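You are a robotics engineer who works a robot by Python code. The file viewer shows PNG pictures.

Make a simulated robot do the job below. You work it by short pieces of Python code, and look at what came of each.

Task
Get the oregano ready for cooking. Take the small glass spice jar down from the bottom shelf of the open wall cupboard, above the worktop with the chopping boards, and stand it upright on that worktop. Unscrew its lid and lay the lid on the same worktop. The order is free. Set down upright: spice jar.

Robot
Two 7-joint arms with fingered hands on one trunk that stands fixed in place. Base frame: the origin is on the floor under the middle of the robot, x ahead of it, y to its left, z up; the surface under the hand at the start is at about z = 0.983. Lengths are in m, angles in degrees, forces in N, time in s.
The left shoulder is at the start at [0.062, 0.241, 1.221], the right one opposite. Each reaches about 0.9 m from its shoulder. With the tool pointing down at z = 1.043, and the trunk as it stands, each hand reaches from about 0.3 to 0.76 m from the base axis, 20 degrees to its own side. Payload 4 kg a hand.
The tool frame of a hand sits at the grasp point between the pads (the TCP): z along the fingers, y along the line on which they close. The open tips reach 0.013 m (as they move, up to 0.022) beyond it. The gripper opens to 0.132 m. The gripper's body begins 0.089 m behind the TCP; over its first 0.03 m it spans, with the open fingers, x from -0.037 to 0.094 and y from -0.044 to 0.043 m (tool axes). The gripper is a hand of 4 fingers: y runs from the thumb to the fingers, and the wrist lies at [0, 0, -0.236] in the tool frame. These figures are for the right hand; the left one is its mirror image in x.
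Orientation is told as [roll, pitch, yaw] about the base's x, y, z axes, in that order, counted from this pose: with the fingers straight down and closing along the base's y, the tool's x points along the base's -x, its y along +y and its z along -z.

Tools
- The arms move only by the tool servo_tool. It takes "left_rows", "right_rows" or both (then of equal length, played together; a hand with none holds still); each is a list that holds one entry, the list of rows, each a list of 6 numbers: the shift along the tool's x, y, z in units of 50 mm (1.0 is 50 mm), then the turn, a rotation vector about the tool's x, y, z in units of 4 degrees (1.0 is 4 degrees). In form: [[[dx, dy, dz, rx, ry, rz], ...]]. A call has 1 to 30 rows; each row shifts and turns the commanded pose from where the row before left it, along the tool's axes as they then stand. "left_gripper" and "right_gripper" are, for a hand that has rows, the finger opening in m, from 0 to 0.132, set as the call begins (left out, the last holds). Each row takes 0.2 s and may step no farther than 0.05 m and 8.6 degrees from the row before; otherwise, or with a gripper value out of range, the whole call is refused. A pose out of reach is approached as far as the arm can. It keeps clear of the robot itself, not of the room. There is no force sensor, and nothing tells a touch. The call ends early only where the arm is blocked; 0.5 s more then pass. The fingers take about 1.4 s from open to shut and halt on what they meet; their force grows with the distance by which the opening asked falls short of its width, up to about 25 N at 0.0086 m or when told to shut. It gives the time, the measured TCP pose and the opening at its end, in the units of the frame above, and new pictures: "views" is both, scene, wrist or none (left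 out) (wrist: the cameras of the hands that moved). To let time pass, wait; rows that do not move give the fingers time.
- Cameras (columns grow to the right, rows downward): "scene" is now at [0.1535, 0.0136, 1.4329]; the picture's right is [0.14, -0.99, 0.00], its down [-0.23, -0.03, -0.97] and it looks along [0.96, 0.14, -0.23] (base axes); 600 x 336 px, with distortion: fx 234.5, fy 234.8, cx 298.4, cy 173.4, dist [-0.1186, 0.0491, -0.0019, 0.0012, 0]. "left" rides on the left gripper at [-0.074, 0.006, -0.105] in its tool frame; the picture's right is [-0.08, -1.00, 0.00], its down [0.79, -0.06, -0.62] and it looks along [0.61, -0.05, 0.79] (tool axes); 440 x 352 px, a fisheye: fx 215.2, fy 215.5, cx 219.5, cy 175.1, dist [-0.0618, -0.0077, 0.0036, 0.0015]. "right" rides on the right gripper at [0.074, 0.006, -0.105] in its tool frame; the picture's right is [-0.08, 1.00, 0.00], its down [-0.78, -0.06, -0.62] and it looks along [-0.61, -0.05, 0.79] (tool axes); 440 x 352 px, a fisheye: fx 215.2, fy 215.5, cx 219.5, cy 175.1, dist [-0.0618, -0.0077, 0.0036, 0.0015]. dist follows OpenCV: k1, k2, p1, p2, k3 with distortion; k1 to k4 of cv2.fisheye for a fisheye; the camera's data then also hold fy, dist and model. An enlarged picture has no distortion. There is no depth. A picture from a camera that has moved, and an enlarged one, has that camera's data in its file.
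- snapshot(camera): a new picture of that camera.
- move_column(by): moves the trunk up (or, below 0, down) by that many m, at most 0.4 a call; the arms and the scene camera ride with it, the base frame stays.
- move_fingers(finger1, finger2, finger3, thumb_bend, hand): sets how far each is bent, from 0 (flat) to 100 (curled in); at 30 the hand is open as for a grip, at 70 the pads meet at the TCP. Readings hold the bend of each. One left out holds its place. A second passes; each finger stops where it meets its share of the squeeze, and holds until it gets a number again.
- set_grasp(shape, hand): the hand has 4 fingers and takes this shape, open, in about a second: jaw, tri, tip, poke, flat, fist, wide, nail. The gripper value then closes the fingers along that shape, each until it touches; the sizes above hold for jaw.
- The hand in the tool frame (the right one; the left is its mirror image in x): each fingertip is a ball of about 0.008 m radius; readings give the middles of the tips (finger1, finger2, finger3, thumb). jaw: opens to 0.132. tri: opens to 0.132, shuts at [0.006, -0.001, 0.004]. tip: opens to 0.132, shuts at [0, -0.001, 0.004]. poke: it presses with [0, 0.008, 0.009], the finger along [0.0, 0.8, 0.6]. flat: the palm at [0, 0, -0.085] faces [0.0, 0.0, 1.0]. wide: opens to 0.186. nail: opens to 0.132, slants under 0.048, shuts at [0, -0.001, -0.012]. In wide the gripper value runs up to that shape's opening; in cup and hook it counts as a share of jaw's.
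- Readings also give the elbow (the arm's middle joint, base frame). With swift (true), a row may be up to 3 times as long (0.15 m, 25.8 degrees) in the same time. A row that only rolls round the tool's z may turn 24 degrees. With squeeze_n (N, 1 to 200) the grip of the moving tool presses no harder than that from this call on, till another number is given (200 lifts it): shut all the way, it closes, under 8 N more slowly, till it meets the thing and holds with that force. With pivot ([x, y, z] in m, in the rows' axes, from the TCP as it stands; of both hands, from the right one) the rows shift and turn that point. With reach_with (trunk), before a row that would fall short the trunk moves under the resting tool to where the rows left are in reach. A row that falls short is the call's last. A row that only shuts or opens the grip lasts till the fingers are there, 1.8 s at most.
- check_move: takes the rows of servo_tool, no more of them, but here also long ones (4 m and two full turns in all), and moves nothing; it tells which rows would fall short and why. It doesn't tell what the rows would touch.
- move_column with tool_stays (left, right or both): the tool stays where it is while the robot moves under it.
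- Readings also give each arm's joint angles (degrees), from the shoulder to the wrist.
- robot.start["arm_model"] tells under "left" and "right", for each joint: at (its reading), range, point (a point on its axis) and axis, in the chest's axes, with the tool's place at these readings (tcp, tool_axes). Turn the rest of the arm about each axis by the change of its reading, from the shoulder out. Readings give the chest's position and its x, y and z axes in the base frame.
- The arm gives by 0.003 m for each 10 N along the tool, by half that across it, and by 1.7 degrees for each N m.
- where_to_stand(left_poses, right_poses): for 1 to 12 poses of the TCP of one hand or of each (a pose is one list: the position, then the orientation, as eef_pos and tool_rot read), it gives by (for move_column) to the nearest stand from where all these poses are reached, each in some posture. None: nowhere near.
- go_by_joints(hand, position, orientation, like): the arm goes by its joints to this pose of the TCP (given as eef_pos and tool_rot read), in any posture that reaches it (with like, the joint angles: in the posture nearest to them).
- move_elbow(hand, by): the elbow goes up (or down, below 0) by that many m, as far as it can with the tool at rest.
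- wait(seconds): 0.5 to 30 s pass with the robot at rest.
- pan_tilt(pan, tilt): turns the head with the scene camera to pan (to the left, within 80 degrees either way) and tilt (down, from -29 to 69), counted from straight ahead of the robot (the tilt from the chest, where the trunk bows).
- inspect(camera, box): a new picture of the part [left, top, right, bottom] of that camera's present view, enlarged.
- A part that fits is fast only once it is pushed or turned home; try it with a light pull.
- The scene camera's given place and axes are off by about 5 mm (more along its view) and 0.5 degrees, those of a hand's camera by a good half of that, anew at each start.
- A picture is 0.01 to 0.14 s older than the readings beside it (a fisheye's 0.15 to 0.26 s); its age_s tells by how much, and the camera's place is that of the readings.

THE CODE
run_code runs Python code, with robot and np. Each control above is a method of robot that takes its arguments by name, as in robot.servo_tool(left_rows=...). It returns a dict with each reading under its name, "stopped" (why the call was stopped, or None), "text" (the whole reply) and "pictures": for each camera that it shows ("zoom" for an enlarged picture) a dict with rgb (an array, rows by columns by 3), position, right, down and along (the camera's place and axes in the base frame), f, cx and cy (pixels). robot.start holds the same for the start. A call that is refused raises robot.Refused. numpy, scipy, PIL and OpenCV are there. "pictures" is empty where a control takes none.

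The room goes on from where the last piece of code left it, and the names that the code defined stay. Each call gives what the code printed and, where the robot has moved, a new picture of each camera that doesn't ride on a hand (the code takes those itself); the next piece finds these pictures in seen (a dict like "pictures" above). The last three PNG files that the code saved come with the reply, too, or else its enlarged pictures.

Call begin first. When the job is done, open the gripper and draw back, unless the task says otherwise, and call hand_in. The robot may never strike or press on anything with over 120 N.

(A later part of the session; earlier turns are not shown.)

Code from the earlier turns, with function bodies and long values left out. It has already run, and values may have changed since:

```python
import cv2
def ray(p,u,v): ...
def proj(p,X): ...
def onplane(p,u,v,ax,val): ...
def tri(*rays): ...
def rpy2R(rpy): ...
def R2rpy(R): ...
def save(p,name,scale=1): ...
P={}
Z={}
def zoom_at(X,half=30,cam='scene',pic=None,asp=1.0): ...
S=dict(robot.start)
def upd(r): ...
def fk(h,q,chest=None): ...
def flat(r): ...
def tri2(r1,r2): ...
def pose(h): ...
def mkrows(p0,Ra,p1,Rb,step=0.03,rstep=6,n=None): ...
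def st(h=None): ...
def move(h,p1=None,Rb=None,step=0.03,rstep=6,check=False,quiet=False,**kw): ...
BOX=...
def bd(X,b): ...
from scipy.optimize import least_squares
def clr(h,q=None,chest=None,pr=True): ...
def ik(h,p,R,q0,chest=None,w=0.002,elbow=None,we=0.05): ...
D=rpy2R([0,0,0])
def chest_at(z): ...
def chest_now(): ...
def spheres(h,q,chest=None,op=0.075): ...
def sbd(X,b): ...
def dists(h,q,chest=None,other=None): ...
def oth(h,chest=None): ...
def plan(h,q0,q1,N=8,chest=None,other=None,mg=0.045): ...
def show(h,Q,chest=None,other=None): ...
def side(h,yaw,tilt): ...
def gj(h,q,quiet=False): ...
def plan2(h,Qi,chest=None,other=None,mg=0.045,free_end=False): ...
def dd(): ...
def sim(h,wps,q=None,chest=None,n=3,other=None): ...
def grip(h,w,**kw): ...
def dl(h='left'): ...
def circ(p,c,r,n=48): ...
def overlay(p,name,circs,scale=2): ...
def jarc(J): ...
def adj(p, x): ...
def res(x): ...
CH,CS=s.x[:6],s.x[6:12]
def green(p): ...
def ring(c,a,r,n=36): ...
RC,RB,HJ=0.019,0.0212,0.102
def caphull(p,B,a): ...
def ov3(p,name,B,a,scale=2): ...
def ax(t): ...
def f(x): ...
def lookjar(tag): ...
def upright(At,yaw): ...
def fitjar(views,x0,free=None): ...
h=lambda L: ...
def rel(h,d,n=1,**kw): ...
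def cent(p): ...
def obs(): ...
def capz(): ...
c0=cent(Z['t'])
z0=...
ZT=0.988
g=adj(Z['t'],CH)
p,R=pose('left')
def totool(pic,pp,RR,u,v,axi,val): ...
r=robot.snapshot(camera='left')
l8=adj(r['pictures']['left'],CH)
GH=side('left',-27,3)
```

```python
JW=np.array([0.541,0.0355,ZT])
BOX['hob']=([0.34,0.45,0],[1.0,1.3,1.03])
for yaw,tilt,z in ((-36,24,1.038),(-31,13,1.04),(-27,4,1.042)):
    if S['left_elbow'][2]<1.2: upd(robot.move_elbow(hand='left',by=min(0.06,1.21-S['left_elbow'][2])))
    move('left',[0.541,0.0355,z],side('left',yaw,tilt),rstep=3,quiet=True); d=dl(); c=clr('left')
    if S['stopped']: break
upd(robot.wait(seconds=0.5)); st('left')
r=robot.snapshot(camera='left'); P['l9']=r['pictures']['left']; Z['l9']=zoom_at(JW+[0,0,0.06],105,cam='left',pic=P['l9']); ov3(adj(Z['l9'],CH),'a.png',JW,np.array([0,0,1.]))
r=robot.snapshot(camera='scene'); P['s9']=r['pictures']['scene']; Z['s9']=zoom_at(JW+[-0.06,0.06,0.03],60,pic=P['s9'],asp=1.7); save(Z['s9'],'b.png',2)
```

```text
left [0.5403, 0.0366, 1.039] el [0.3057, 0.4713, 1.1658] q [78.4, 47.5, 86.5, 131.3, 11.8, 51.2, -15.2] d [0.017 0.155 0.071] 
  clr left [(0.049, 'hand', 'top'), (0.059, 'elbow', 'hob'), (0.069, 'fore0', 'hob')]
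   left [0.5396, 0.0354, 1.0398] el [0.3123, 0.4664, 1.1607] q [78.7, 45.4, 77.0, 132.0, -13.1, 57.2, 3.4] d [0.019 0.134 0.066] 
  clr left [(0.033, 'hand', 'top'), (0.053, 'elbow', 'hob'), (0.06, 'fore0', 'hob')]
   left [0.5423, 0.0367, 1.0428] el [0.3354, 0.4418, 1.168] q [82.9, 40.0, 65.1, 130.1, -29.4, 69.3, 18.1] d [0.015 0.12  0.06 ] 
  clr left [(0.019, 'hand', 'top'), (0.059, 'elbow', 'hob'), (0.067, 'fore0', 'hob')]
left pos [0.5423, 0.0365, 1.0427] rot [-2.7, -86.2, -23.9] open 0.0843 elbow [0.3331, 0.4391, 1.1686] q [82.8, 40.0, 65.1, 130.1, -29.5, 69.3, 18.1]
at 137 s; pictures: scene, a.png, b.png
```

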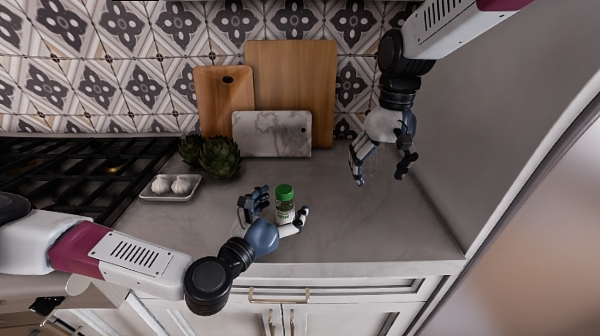

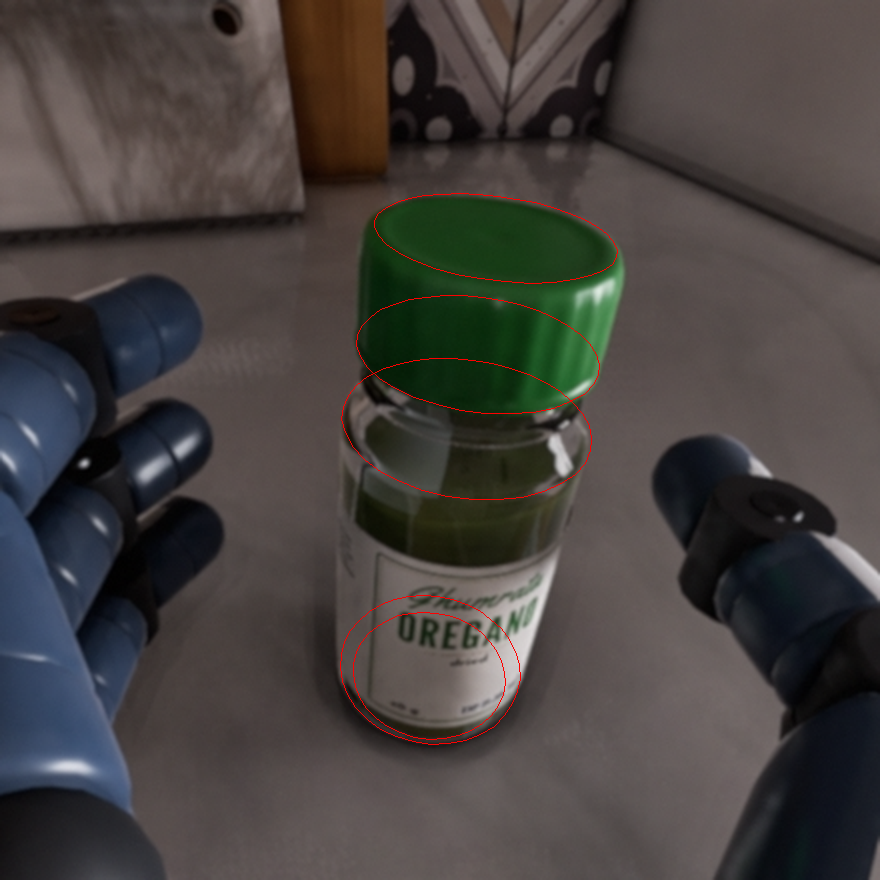

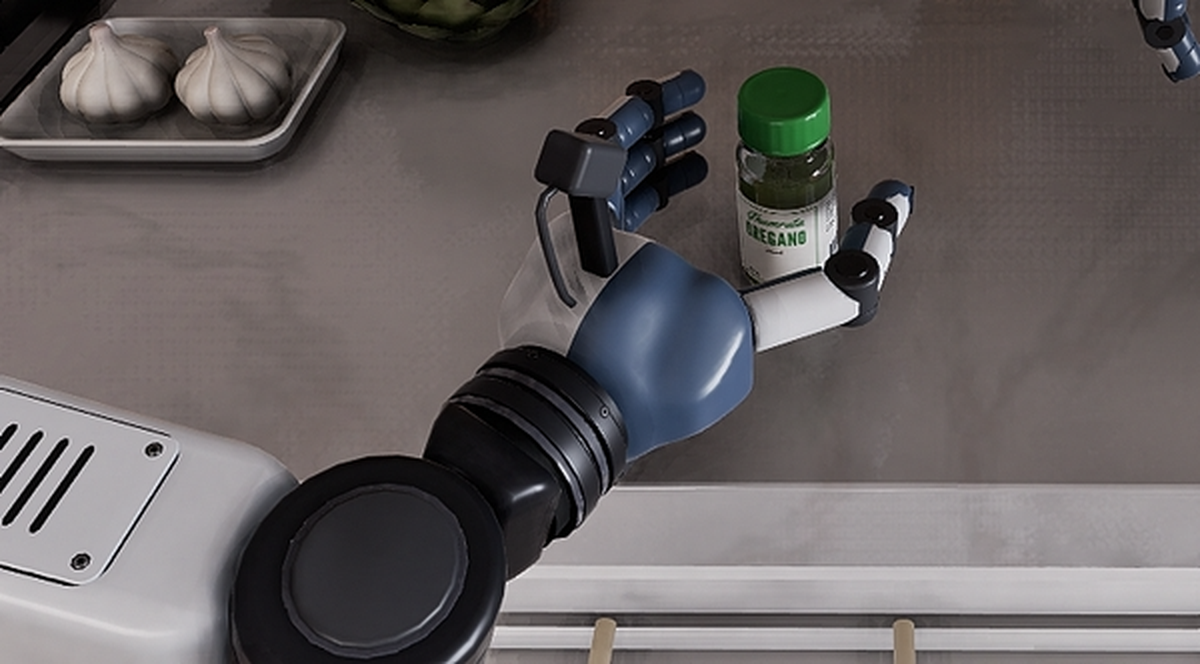

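```python
# box corner seen in two scene views, expressed in the left tool frame
def toolray(pic,pp,RR,u,v):
    o,d=ray(pic,u,v); return RR.T@(o-pp),RR.T@d
pa,Ra=np.array([0.7898,-0.0079,1.5361]),side('left',-15,8)
pb,Rb=np.array([0.5472,0.031,1.0792]),rpy2R([7.0,-54.6,-45.8])
for (ua,va),(ub,vb) in [((478,372),(190,539)),((411,368),(155,507)),((521,403),(292,532))]:
    print(tri(toolray(adj(Z['sg'],CS),pa,Ra,ua/2,va/2),toolray(adj(Z['s7'],CS),pb,Rb,ub/2,vb/2)))
print([onplane(adj(Z['s9'],CS),u/2,v/2,2,ZT) for u,v in [(700,484),(1100,485)]])
```

```text
(array([ 0.0482, -0.0042, -0.1362]), [0.0018118795867962684, 0.0018118795867962507])
(array([ 0.0475,  0.009 , -0.136 ]), [0.0011100457206048493, 0.0011100457206048447])
(array([ 0.0479, -0.0043, -0.1055]), [0.0015455151038300248, 0.0015455151038299847])
[array([0.4294, 0.0646, 0.988 ]), array([ 0.43  , -0.0904,  0.988 ])]
at 137 s; pictures: none, as the robot has not moved
```

```python
GH=side('left',-27,3.3)
dirH=np.array([np.cos(np.radians(-27)),np.sin(np.radians(-27)),0])
tgt=JW+[0,0,0.046]-0.0038*dirH+0.0008*np.array([-dirH[1],dirH[0],0]); print(tgt)
move('left',tgt,GH,step=0.006,quiet=True); upd(robot.wait(seconds=0.5)); st('left')
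e=tgt-pose('left')[0]; print(e)
if np.linalg.norm(e)>0.0015: rel('left',e); upd(robot.wait(seconds=0.5)); st('left')
grip('left',0.056); grip('left',0.0,squeeze_n=5); upd(robot.wait(seconds=0.7)); st('left'); print(S['left_fingertips'])
def lookL(name='a.png'):
    r=robot.snapshot(camera='left'); P['l9']=r['pictures']['left']; Z['l9']=zoom_at(JW+[0,0,0.06],105,cam='left',pic=P['l9']); ov3(adj(Z['l9'],CH),name,JW,np.array([0,0,1.]))
def lookS(name='b.png',half=35,off=(0,0,0.07)):
    r=robot.snapshot(camera='scene'); P['s9']=r['pictures']['scene']; Z['s9']=zoom_at(JW+off,half,pic=P['s9'],asp=1.6); save(Z['s9'],name,2)
lookL();lookS()
```

```text
[0.538  0.0379 1.034 ]
left pos [0.538, 0.0383, 1.0348] rot [0.9, -86.7, -27.9] open 0.0843 elbow [0.3307, 0.4422, 1.1651] q [81.8, 40.1, 64.2, 129.6, -32.0, 69.1, 18.8]
[-0.     -0.0004 -0.0008]
left open 0.0551 bend [53.0, 53.0, 53.0, 53.0] tips [[-0.0235, 0.0362, 0.0056], [0.0008, 0.0357, 0.0047], [0.0233, 0.0363, 0.0062], [0.0005, -0.0371, 0.0037]]
left open 0.0387 bend [61.0, 60.0, 61.0, 56.0] tips [[-0.023, 0.0228, 0.0052], [-0.0002, 0.024, 0.0053], [0.0224, 0.0238, 0.0046], [0.0004, -0.033, 0.0044]]
left pos [0.538, 0.0383, 1.0348] rot [1.4, -86.7, -28.5] open 0.0373 elbow [0.3354, 0.439, 1.1635] q [81.8, 40.1, 64.2, 129.6, -32.0, 69.1, 18.8]
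[[-0.023, 0.0228, 0.0052], [-0.0002, 0.024, 0.0053], [0.0229, 0.0238, 0.0043], [-0.0004, -0.0317, 0.0047]]
at 141 s; pictures: scene, a.png, b.png
```

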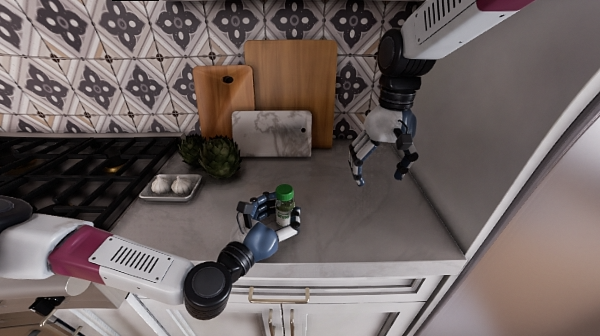

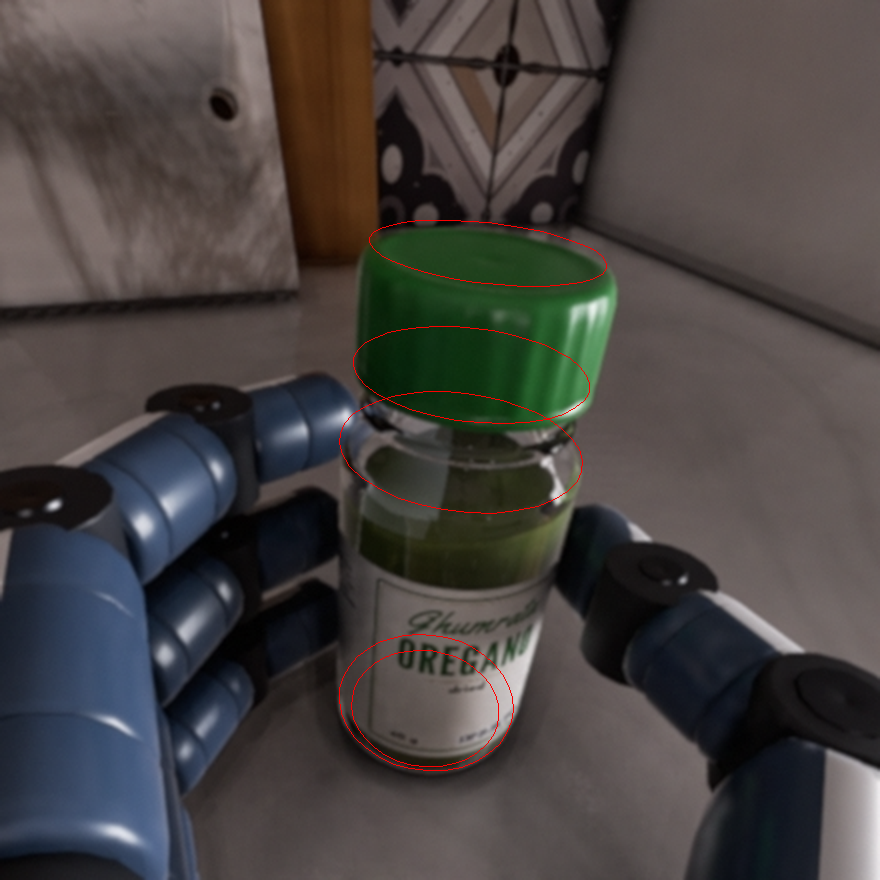

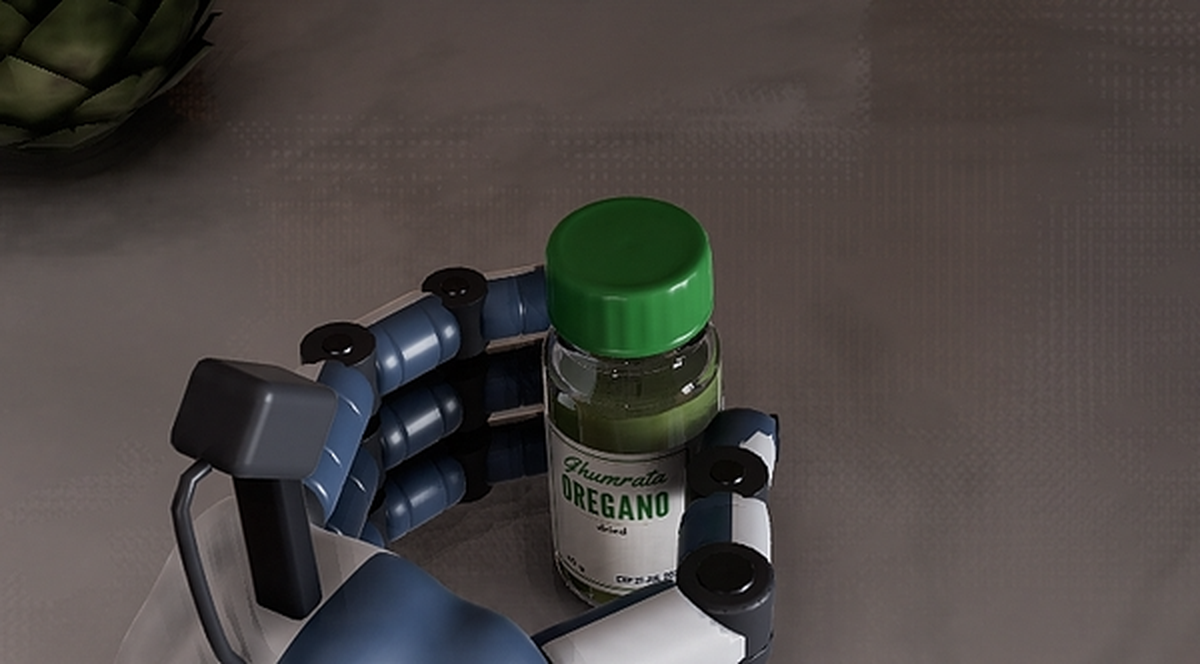

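```python
JW=np.array([0.5408,0.0345,ZT])
for pp in ([0.55,-0.13,1.17],[0.545,-0.05,1.17],[0.541,0.0345,1.165]):
    move('right',pp,D,step=0.025,quiet=True); dl('right'); c=clr('right')
    if S['stopped'] or c<0.015: break
upd(robot.wait(seconds=0.5)); dd()
r=robot.snapshot(camera='right'); P['r1']=r['pictures']['right']; save(P['r1'],'a.png',2)
```

```text
right [0.5489, -0.1281, 1.1717] el [0.2561, -0.1989, 1.5118] q [152.9, -5.7, 12.1, 83.9, -1.1, -66.1, -76.3] d [0.057 0.073 0.1  ] 
  clr right [(0.057, 'elbow', 'Rdoor'), (0.064, 'fore0', 'Rdoor'), (0.082, 'fore', 'Rdoor')]
   right [0.5435, -0.0509, 1.1714] el [0.2603, -0.1637, 1.4979] q [150.5, -11.5, 18.5, 78.5, -0.7, -68.1, -68.0] d [0.084 0.057 0.069] 
  clr right [(0.084, 'elbow', 'Rdoor'), (0.09, 'fore', 'shelf'), (0.1, 'hand', 'shelf')]
   right [0.5418, 0.0325, 1.1668] el [0.2833, -0.1404, 1.4695] q [144.3, -14.2, 30.3, 68.7, -8.6, -72.0, -55.1] d [0.081 0.057 0.05 ] 
  clr right [(0.094, 'fore', 'shelf'), (0.096, 'elbow', 'Rdoor'), (0.104, 'hand', 'shelf')]
  chest [0.0403, 0.0002, 1.2284] 2.3 travel [-0.241, 0.11]
   left [0.538, 0.0383, 1.0348] el [0.3326, 0.4423, 1.1644] q [81.7, 40.1, 64.1, 129.5, -32.1, 69.1, 18.9] d [0.005 0.118 0.051]
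   right [0.542, 0.0328, 1.1668] el [0.2833, -0.1404, 1.4695] q [144.2, -14.2, 30.3, 68.6, -8.5, -71.9, -55.2] d [0.081 0.057 0.051]
at 146 s; pictures: scene, a.png
```

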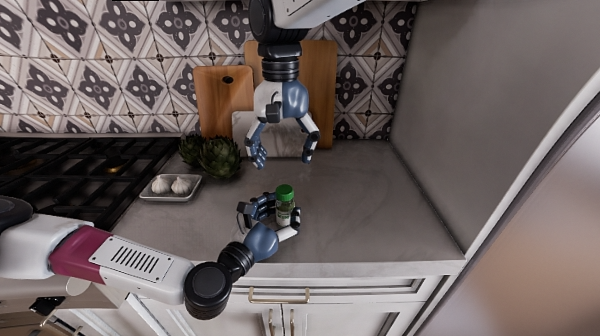

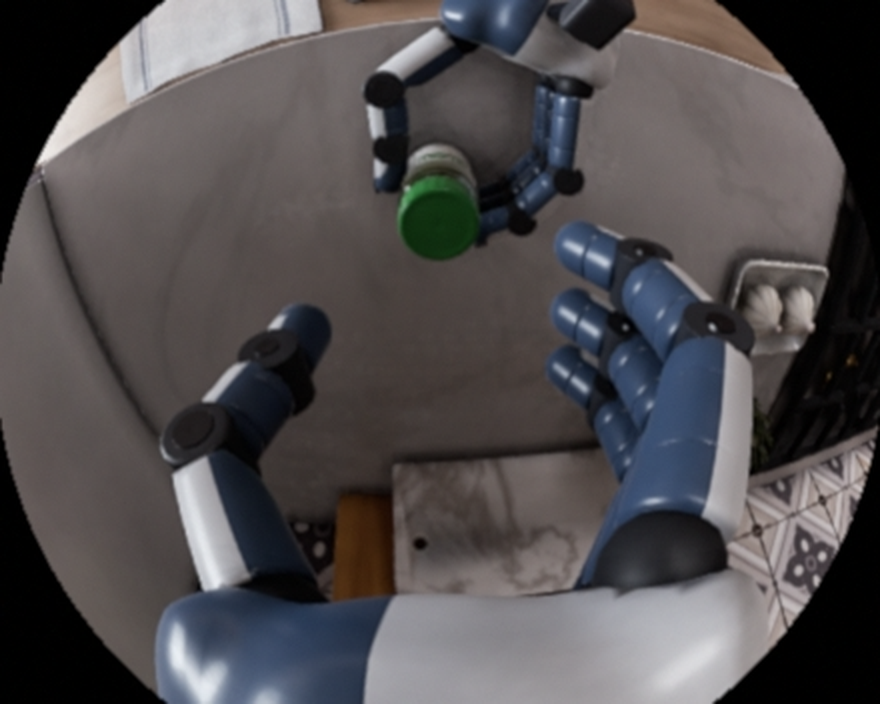

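```python
def capctr(pic):
    # centre of the green cap's outline, as a ray
    c=green(pic); M=cv2.moments(c); return M['m10']/M['m00'],M['m01']/M['m00'],c
RV=[]
def shotR():
    upd(robot.wait(seconds=0.5))
    pic=robot.snapshot(camera='right')['pictures']['right']
    z=zoom_at(JW+[0,0,HJ-0.005],45,cam='right',pic=pic)
    u,v,c=capctr(z); p,R=pose('right'); RV.append((z,c,p,R))
    print(S['right_eef_pos'],S['right_tool_rot'],S['right_joint angles'],'el',S['right_elbow'],'cap',onplane(z,u,v,2,ZT+HJ-0.008)); return z
def roll(deg,dz=0.0,step=12,**kw):
    n=int(np.ceil(abs(deg)/step)); return upd(robot.servo_tool(right_rows=[[[0,0,dz/n/0.05,0,0,deg/n/4]]*n],**kw))
move('right',[0.541,0.0345,1.145],D,quiet=True)
z=shotR(); save(z,'a.png')
for i in range(3):
    roll(60); z=shotR()
    if S['stopped'] or clr('right')<0.02: break
save(z,'b.png')
```

```text
[0.5398, 0.0325, 1.1428] [-0.2, 0.0, 0.1] [143.2, -14.7, 29.8, 70.8, -9.0, -68.9, -54.7] el [0.2868, -0.1397, 1.4679] cap [0.5381 0.0327 1.082 ]
[0.5405, 0.0346, 1.1442] [-0.3, 0.0, -60.2] [142.7, -14.5, 30.5, 70.2, -9.6, -69.4, 5.9] el [0.2895, -0.1381, 1.4671] cap [0.5387 0.032  1.082 ]
  clr right [(0.097, 'elbow', 'Rdoor'), (0.101, 'fore', 'shelf'), (0.111, 'hand', 'shelf')]
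[0.5407, 0.0349, 1.1432] [-0.1, -0.1, -120.2] [143.1, -15.0, 29.7, 70.4, -8.5, -69.0, 65.3] el [0.2903, -0.1375, 1.4656] cap [0.5405 0.0322 1.082 ]
  clr right [(0.099, 'elbow', 'Rdoor'), (0.103, 'fore', 'shelf'), (0.113, 'hand', 'shelf')]
[0.5411, 0.0352, 1.1428] [0.0, -0.3, 179.8] [142.8, -14.7, 30.1, 70.4, -9.1, -69.0, 125.7] el [0.2883, -0.1378, 1.4647] cap [0.5394 0.0306 1.082 ]
  clr right [(0.097, 'elbow', 'Rdoor'), (0.103, 'fore', 'shelf'), (0.113, 'hand', 'shelf')]
at 153 s; pictures: scene, a.png, b.png
```

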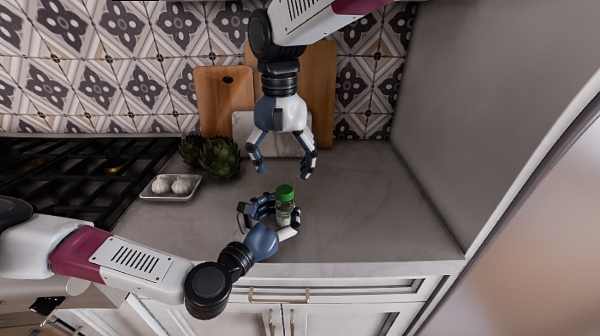

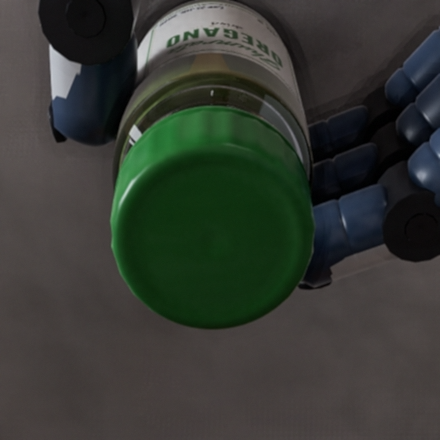

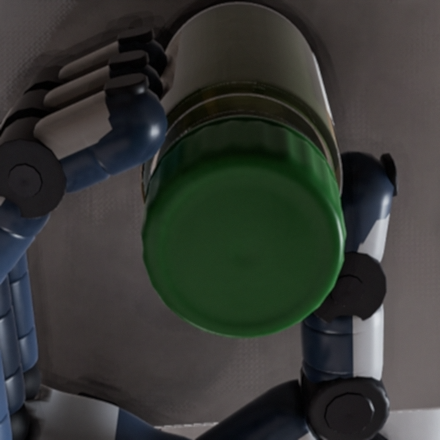

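```python
CAP=np.array([0.539,0.032])
roll(25,right_gripper=0.062)
Rr=rpy2R([0,0,-205])
move('right',[CAP[0],CAP[1],1.11],Rr,step=0.012,quiet=True); upd(robot.wait(seconds=0.5)); st('right')
move('right',[CAP[0],CAP[1],1.088],Rr,step=0.006,quiet=True); upd(robot.wait(seconds=0.5)); st('right')
lookL('a.png'); lookS('b.png')
pic=robot.snapshot(camera='right')['pictures']['right']; save(pic,'c.png',2)
```

```text
right pos [0.5364, 0.0308, 1.11] rot [-0.2, 0.2, 155.0] open 0.0618 elbow [0.2907, -0.1345, 1.4634] q [142.3, -15.6, 28.3, 75.1, -8.0, -62.9, 149.9]
right pos [0.541, 0.0329, 1.0879] rot [0.4, -0.1, 155.0] open 0.0618 elbow [0.3072, -0.1421, 1.4488] q [138.8, -14.5, 30.6, 74.4, -12.9, -62.3, 153.0]
at 157 s; pictures: scene, a.png, b.png, c.png
```

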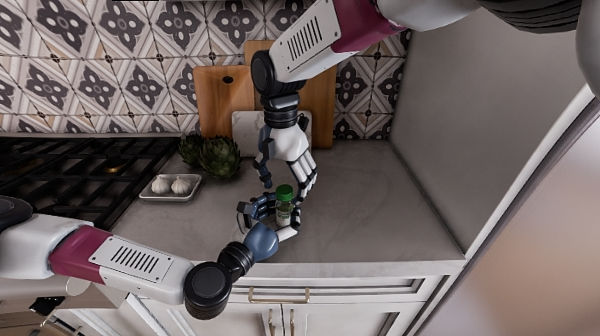

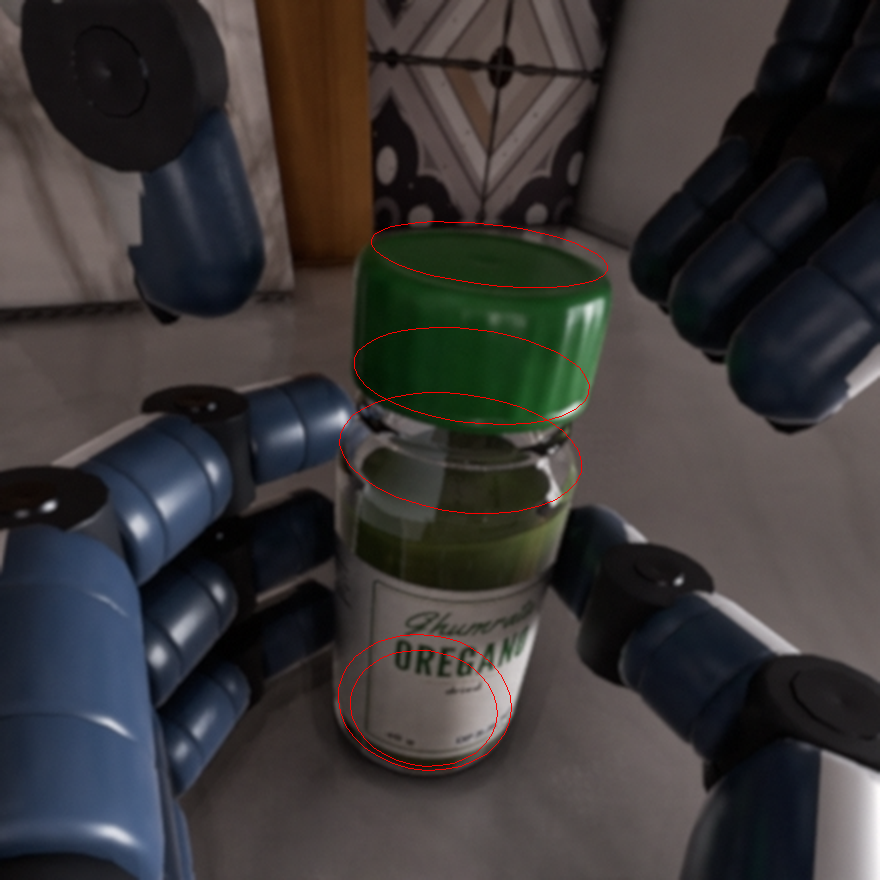

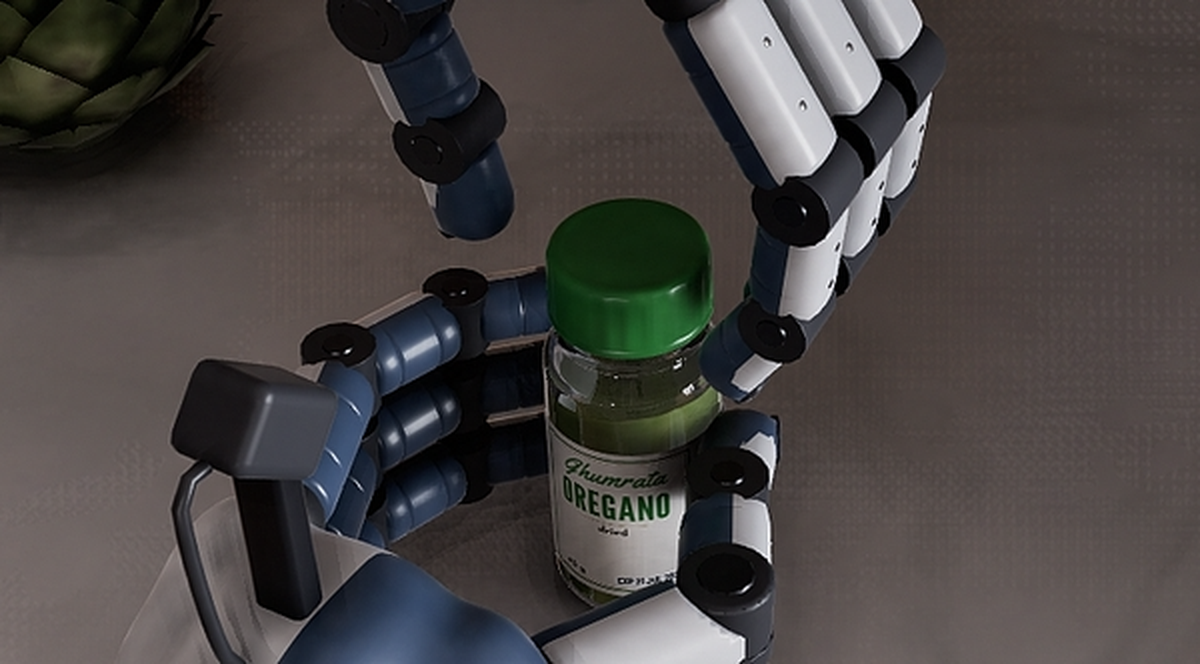

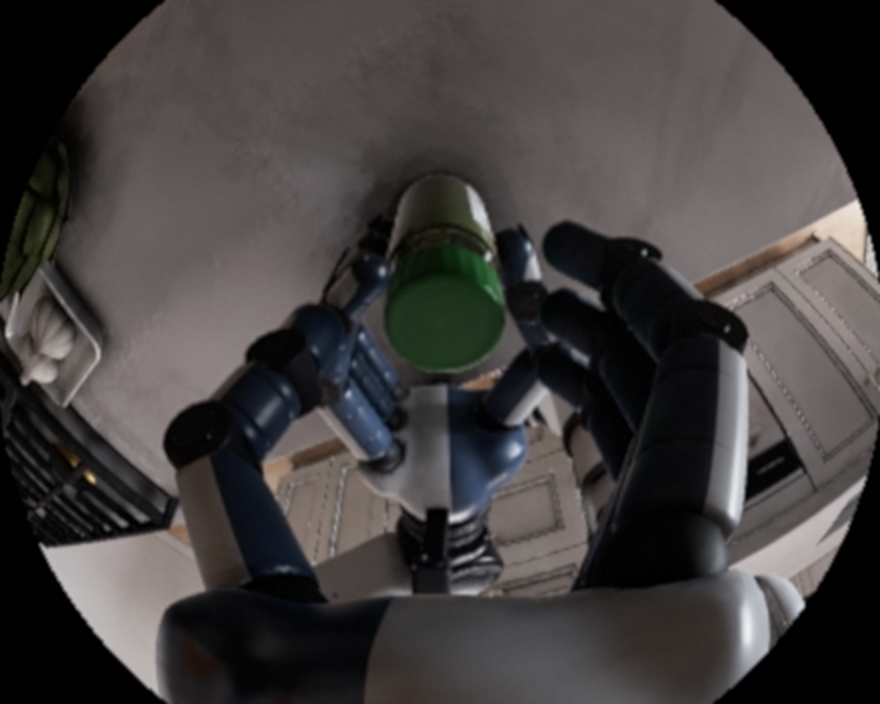

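```python
p,R=pose('right'); tr=p+np.array(S['right_fingertips'])@R.T; print(tr)
g=adj(Z['l9'],CH); print(proj(g,tr)*2)
obsT=np.array([(672,262),(718,308),(782,370),(203,258)])/2
s=least_squares(lambda d:(proj(g,tr+d)-obsT).ravel(),np.zeros(3),x_scale=0.001); print('offset of right tips in left-cam frame',s.x,np.round(s.fun,1))
print('cap top by left cam',onplane(g,491/2,260/2,2,ZT+HJ-0.001))
pic=robot.snapshot(camera='right')['pictures']['right']
z=zoom_at(JW+[0,0,HJ-0.005],75,cam='right',pic=pic); u,v,c=capctr(z); print(onplane(z,u,v,2,ZT+HJ-0.008), proj(z,tr)*2); ov3(z,'a.png',np.array([CAP[0],CAP[1],ZT]),np.array([0,0,1.]))
```

```text
[[ 0.5455 -0.0124  1.0826]
 [ 0.5245 -0.0026  1.0835]
 [ 0.5031  0.0073  1.0829]
 [ 0.5582  0.0701  1.0835]]
[[682.207  275.9837]
 [735.8405 313.8738]
 [809.1143 379.4692]
 [213.9622 276.438 ]]
offset of right tips in left-cam frame [0.0034 0.0007 0.0007] [-2.3  2.4 -0.2 -2.7  2.  -2.6 -0.3  3.5]
cap top by left cam [0.5394 0.0346 1.089 ]
[0.5499 0.0233 1.082 ] [[805.9824 235.9782]
 [784.6972 424.6344]
 [765.6003 572.7325]
 [120.8665 471.1449]]
at 157 s; pictures: a.png
```

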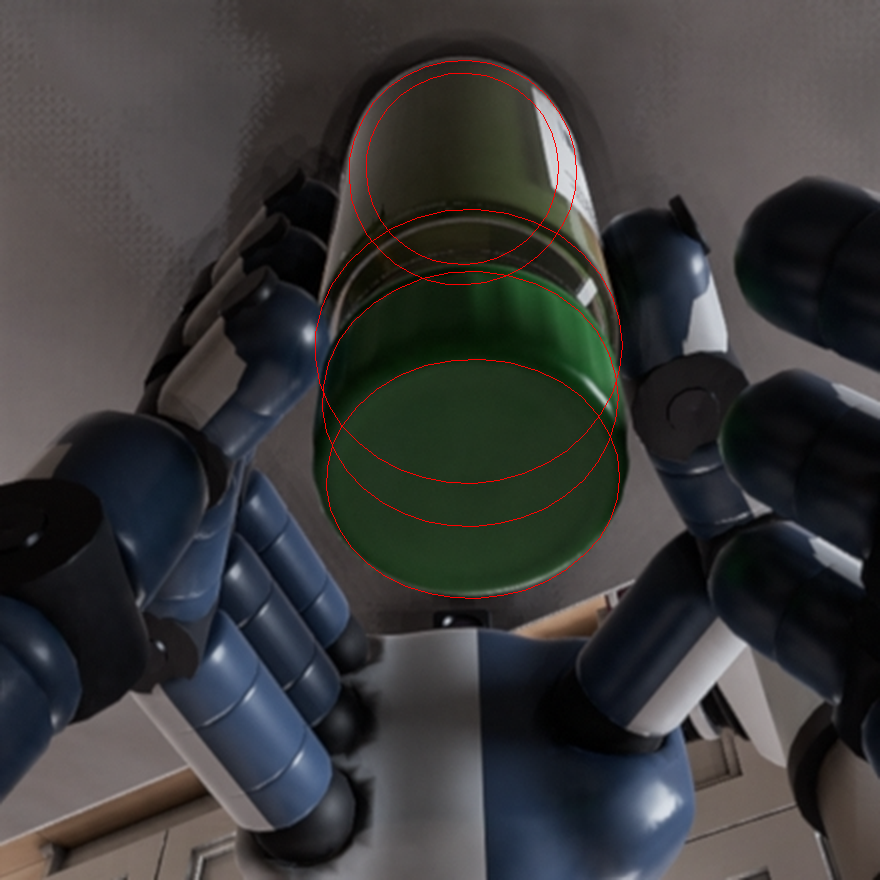

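```python
rel('right',[-0.0025,-0.0008,-0.0015]); upd(robot.wait(seconds=0.5)); st('right')
grip('right',0.047); grip('right',0.0,squeeze_n=6); upd(robot.wait(seconds=0.6)); print(S['right_fingertips'])
lookL('a.png')
grip('left',0.0,squeeze_n=14); grip('right',0.0,squeeze_n=14); upd(robot.wait(seconds=0.6)); st(); print(S['left_fingertips'],S['right_fingertips'])
lookL('b.png')
def lookR(name='c.png'):
    pic=robot.snapshot(camera='right')['pictures']['right']
    z=robot.inspect(camera='right',box=[145,70,295,220])['pictures']['zoom']; Z['r']=z; save(z,name,2)
lookR()
```

```text
right pos [0.5375, 0.032, 1.088] rot [0.4, -0.1, 155.0] open 0.0618 elbow [0.3034, -0.1415, 1.4497] q [139.0, -14.4, 30.6, 75.3, -12.9, -61.7, 153.1]
right open 0.0459 bend [56.0, 56.0, 56.0, 56.0] tips [[0.0227, 0.0306, 0.0052], [0.0, 0.0313, 0.0047], [-0.0234, 0.0312, 0.0059], [0.0001, -0.0321, 0.0025]]
right open 0.0316 bend [65.0, 59.0, 64.0, 58.0] tips [[0.0234, 0.0166, 0.0052], [0.0005, 0.025, 0.0047], [-0.0226, 0.0178, 0.0044], [-0.0003, -0.0283, 0.0041]]
[[0.0236, 0.0134, 0.0062], [0.0005, 0.025, 0.0047], [-0.023, 0.0102, 0.0058], [0.0004, -0.0301, 0.0042]]
left open 0.0368 bend [62.0, 61.0, 61.0, 57.0] tips [[-0.023, 0.0219, 0.0052], [-0.0009, 0.023, 0.0055], [0.023, 0.0211, 0.0053], [-0.0004, -0.0317, 0.0047]]
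right open 0.0261 bend [68.0, 60.0, 70.0, 59.0] tips [[0.0225, 0.0113, 0.0049], [0.0006, 0.0241, 0.0055], [-0.0233, 0.0095, 0.005], [-0.0003, -0.0279, 0.0036]]
left pos [0.5381, 0.0383, 1.0347] rot [1.9, -86.9, -29.0] open 0.0367 elbow [0.332, 0.4414, 1.1642] q [81.7, 40.1, 64.2, 129.5, -32.2, 69.1, 18.9]
right pos [0.5374, 0.0319, 1.0876] rot [0.4, 0.0, 155.0] open 0.0261 elbow [0.3037, -0.1407, 1.4482] q [139.0, -14.5, 30.5, 75.3, -12.9, -61.7, 153.1]
[[-0.023, 0.0219, 0.0052], [-0.0009, 0.023, 0.0055], [0.023, 0.0211, 0.0053], [-0.0004, -0.0317, 0.0047]] [[0.0225, 0.0113, 0.0049], [0.0006, 0.0241, 0.0055], [-0.0233, 0.0095, 0.005], [-0.0003, -0.0279, 0.0036]]
at 163 s; pictures: scene, a.png, b.png, c.png
```

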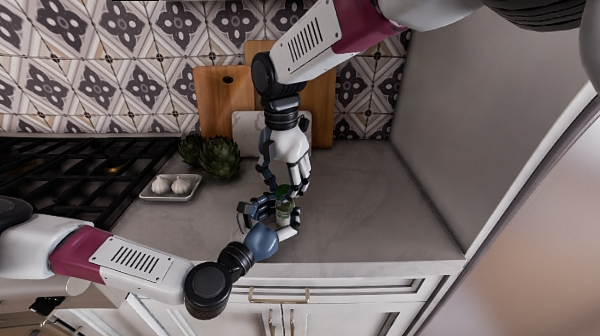

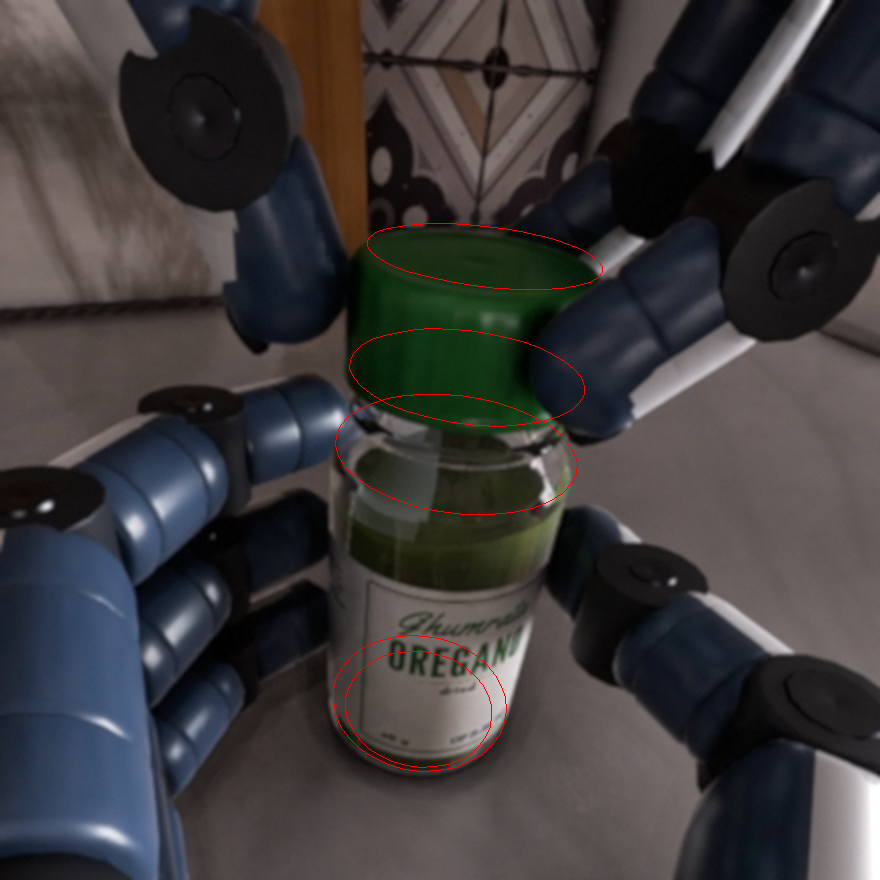

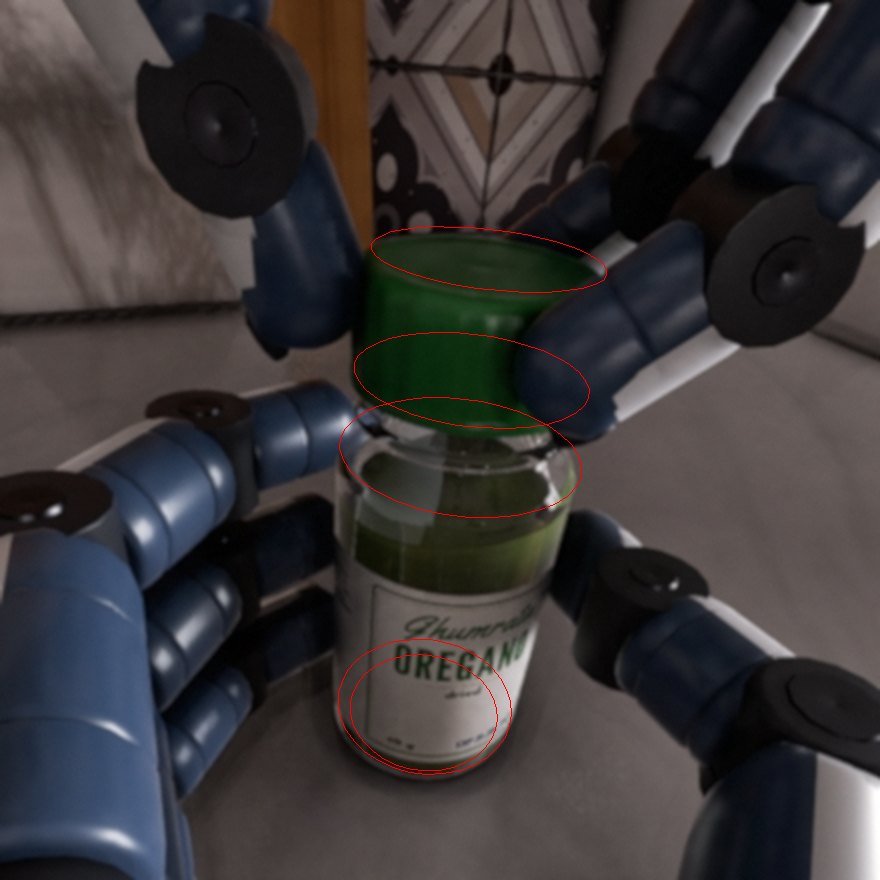

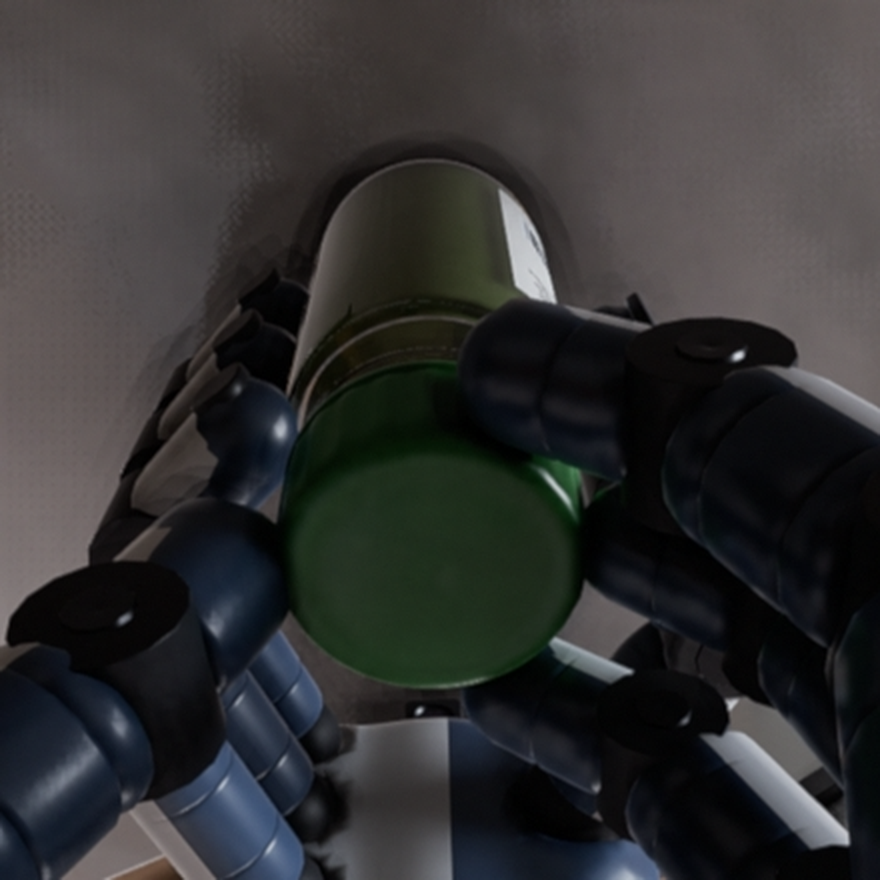

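```python
grip('left',0.0,squeeze_n=23); grip('right',0.0,squeeze_n=23); upd(robot.wait(seconds=0.5))
lookL('a.png')
roll(-25,step=4); upd(robot.wait(seconds=0.5)); st(); print(S['left_fingertips'],S['right_fingertips'])
lookL('b.png'); lookR()
```

```text
left open 0.0364 bend [62.0, 61.0, 62.0, 57.0] tips [[-0.0234, 0.0211, 0.0054], [-0.0001, 0.0215, 0.0045], [0.023, 0.0211, 0.0053], [-0.0001, -0.0316, 0.0028]]
right open 0.0246 bend [68.0, 60.0, 70.0, 59.0] tips [[0.0225, 0.0113, 0.0049], [0.0006, 0.0241, 0.0055], [-0.0235, 0.0078, 0.0052], [0.0004, -0.0273, 0.0034]]
left pos [0.5383, 0.0385, 1.0351] rot [1.5, -86.8, -28.1] open 0.0363 elbow [0.3335, 0.4391, 1.1666] q [81.6, 39.9, 64.2, 129.5, -32.0, 69.6, 18.7]
right pos [0.5377, 0.0321, 1.0882] rot [0.3, 0.1, 179.7] open 0.0233 elbow [0.3146, -0.1579, 1.4456] q [136.9, -11.0, 35.6, 75.6, -20.4, -62.5, 133.2]
[[-0.0226, 0.0213, 0.0037], [-0.0001, 0.0215, 0.0045], [0.0234, 0.0212, 0.0045], [0.0002, -0.0316, 0.003]] [[0.023, 0.01, 0.0047], [0.0006, 0.0241, 0.0055], [-0.0226, 0.0051, 0.0042], [0.0001, -0.0248, 0.003]]
at 168 s; pictures: scene, a.png, b.png, c.png
```

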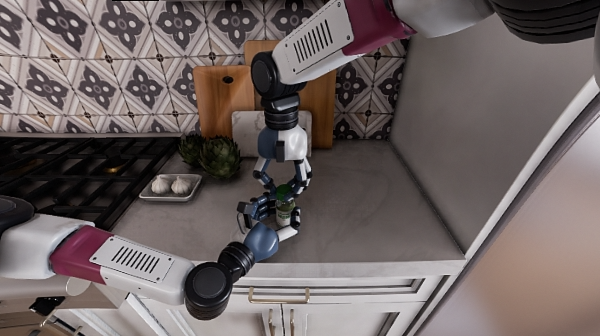

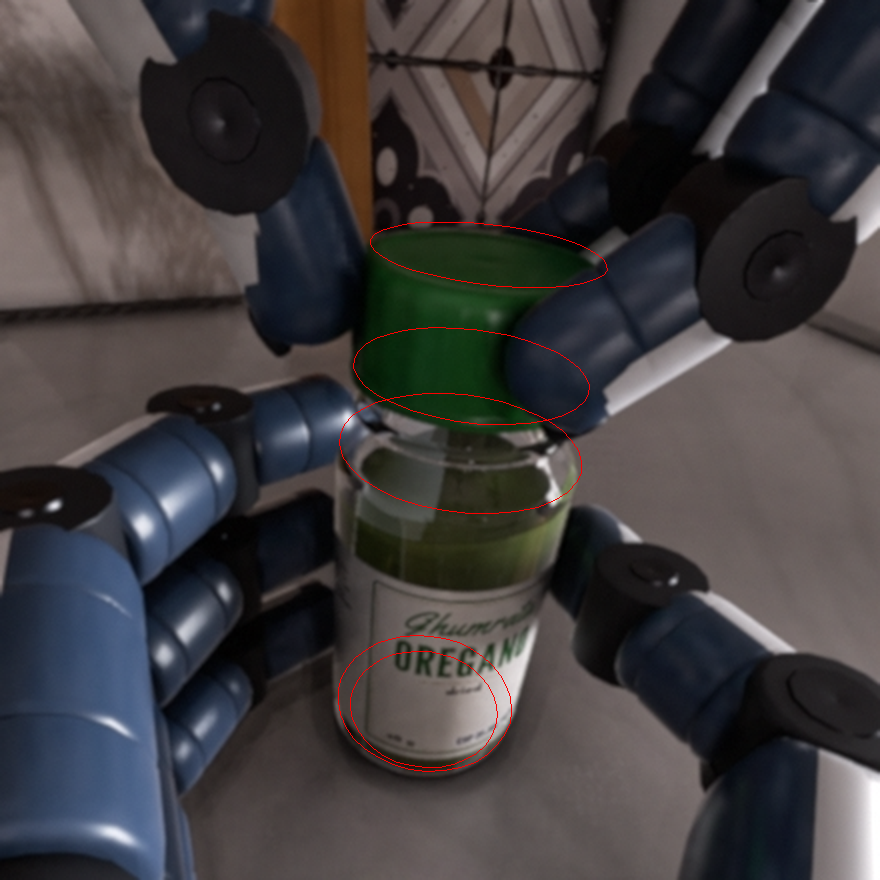

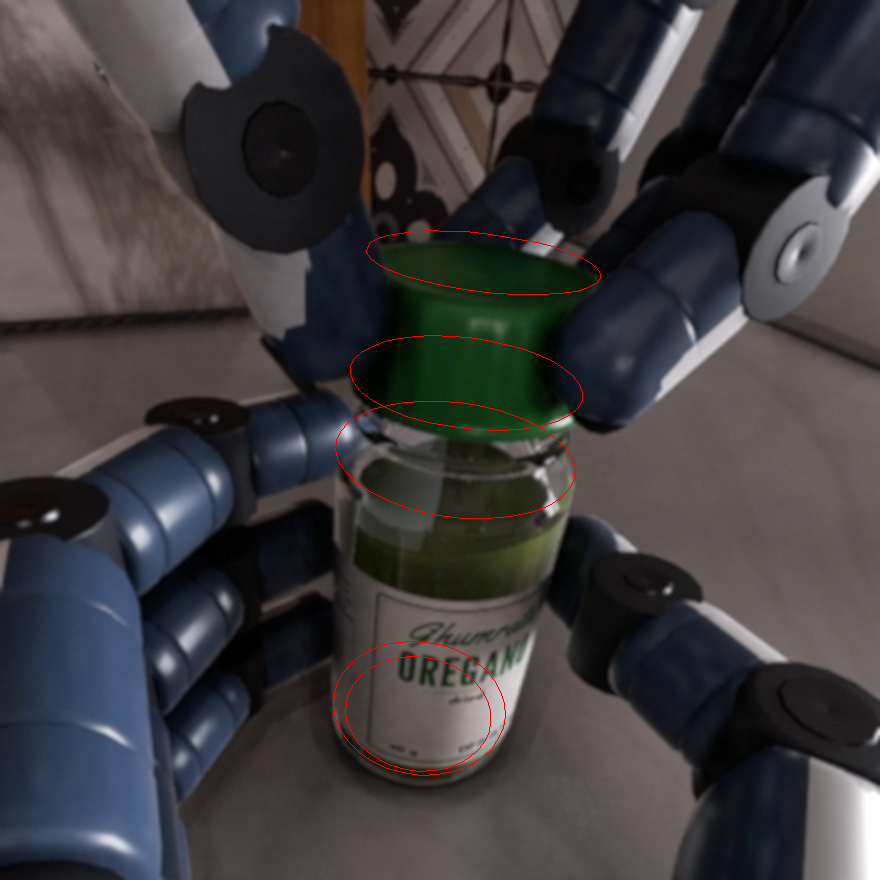

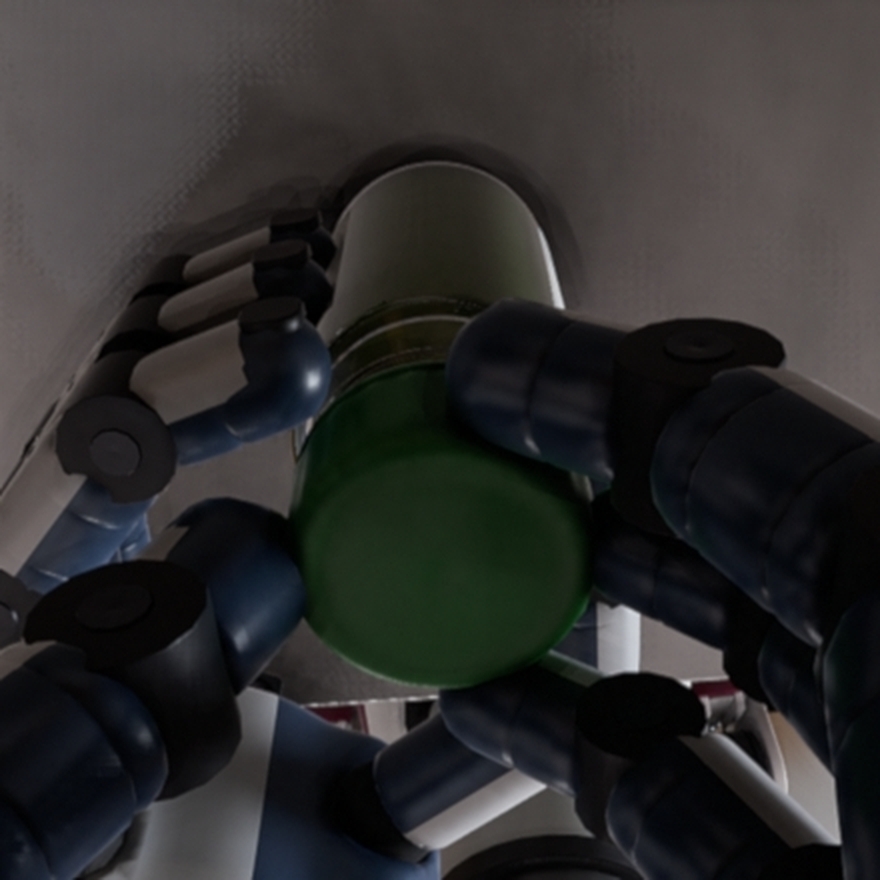

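```python
def lookL2(name):
    z=robot.inspect(camera='left',box=[165,40,305,180])['pictures']['zoom']; save(z,name,2); return z
LZ=[lookL2('a.png')]
roll(-75,dz=-0.0007,step=6); upd(robot.wait(seconds=0.5)); st(); print(S['left_fingertips'],S['right_fingertips']); clr('right')
LZ.append(lookL2('b.png')); lookR()
```

```text
left pos [0.5377, 0.0383, 1.0348] rot [1.2, -86.8, -28.3] open 0.0363 elbow [0.3329, 0.4422, 1.162] q [81.5, 40.0, 64.1, 129.4, -32.3, 69.1, 19.0]
right pos [0.5369, 0.032, 1.0872] rot [0.3, -0.3, -105.2] open 0.0223 elbow [0.3449, -0.2002, 1.4217] q [129.5, -3.1, 49.6, 75.7, -39.5, -68.2, 69.2]
[[-0.023, 0.021, 0.0049], [-0.0001, 0.0215, 0.0045], [0.0226, 0.0221, 0.0055], [0.0002, -0.0316, 0.003]] [[0.0229, 0.0088, 0.0052], [0.0006, 0.0241, 0.0055], [-0.0239, 0.0065, 0.0049], [0.0001, -0.0248, 0.003]]
  clr right [(0.033, 'elbow', 'Rdoor'), (0.051, 'fore0', 'Rdoor'), (0.058, 'upper', 'Rdoor')]
at 171 s; pictures: scene, a.png, b.png, c.png
```

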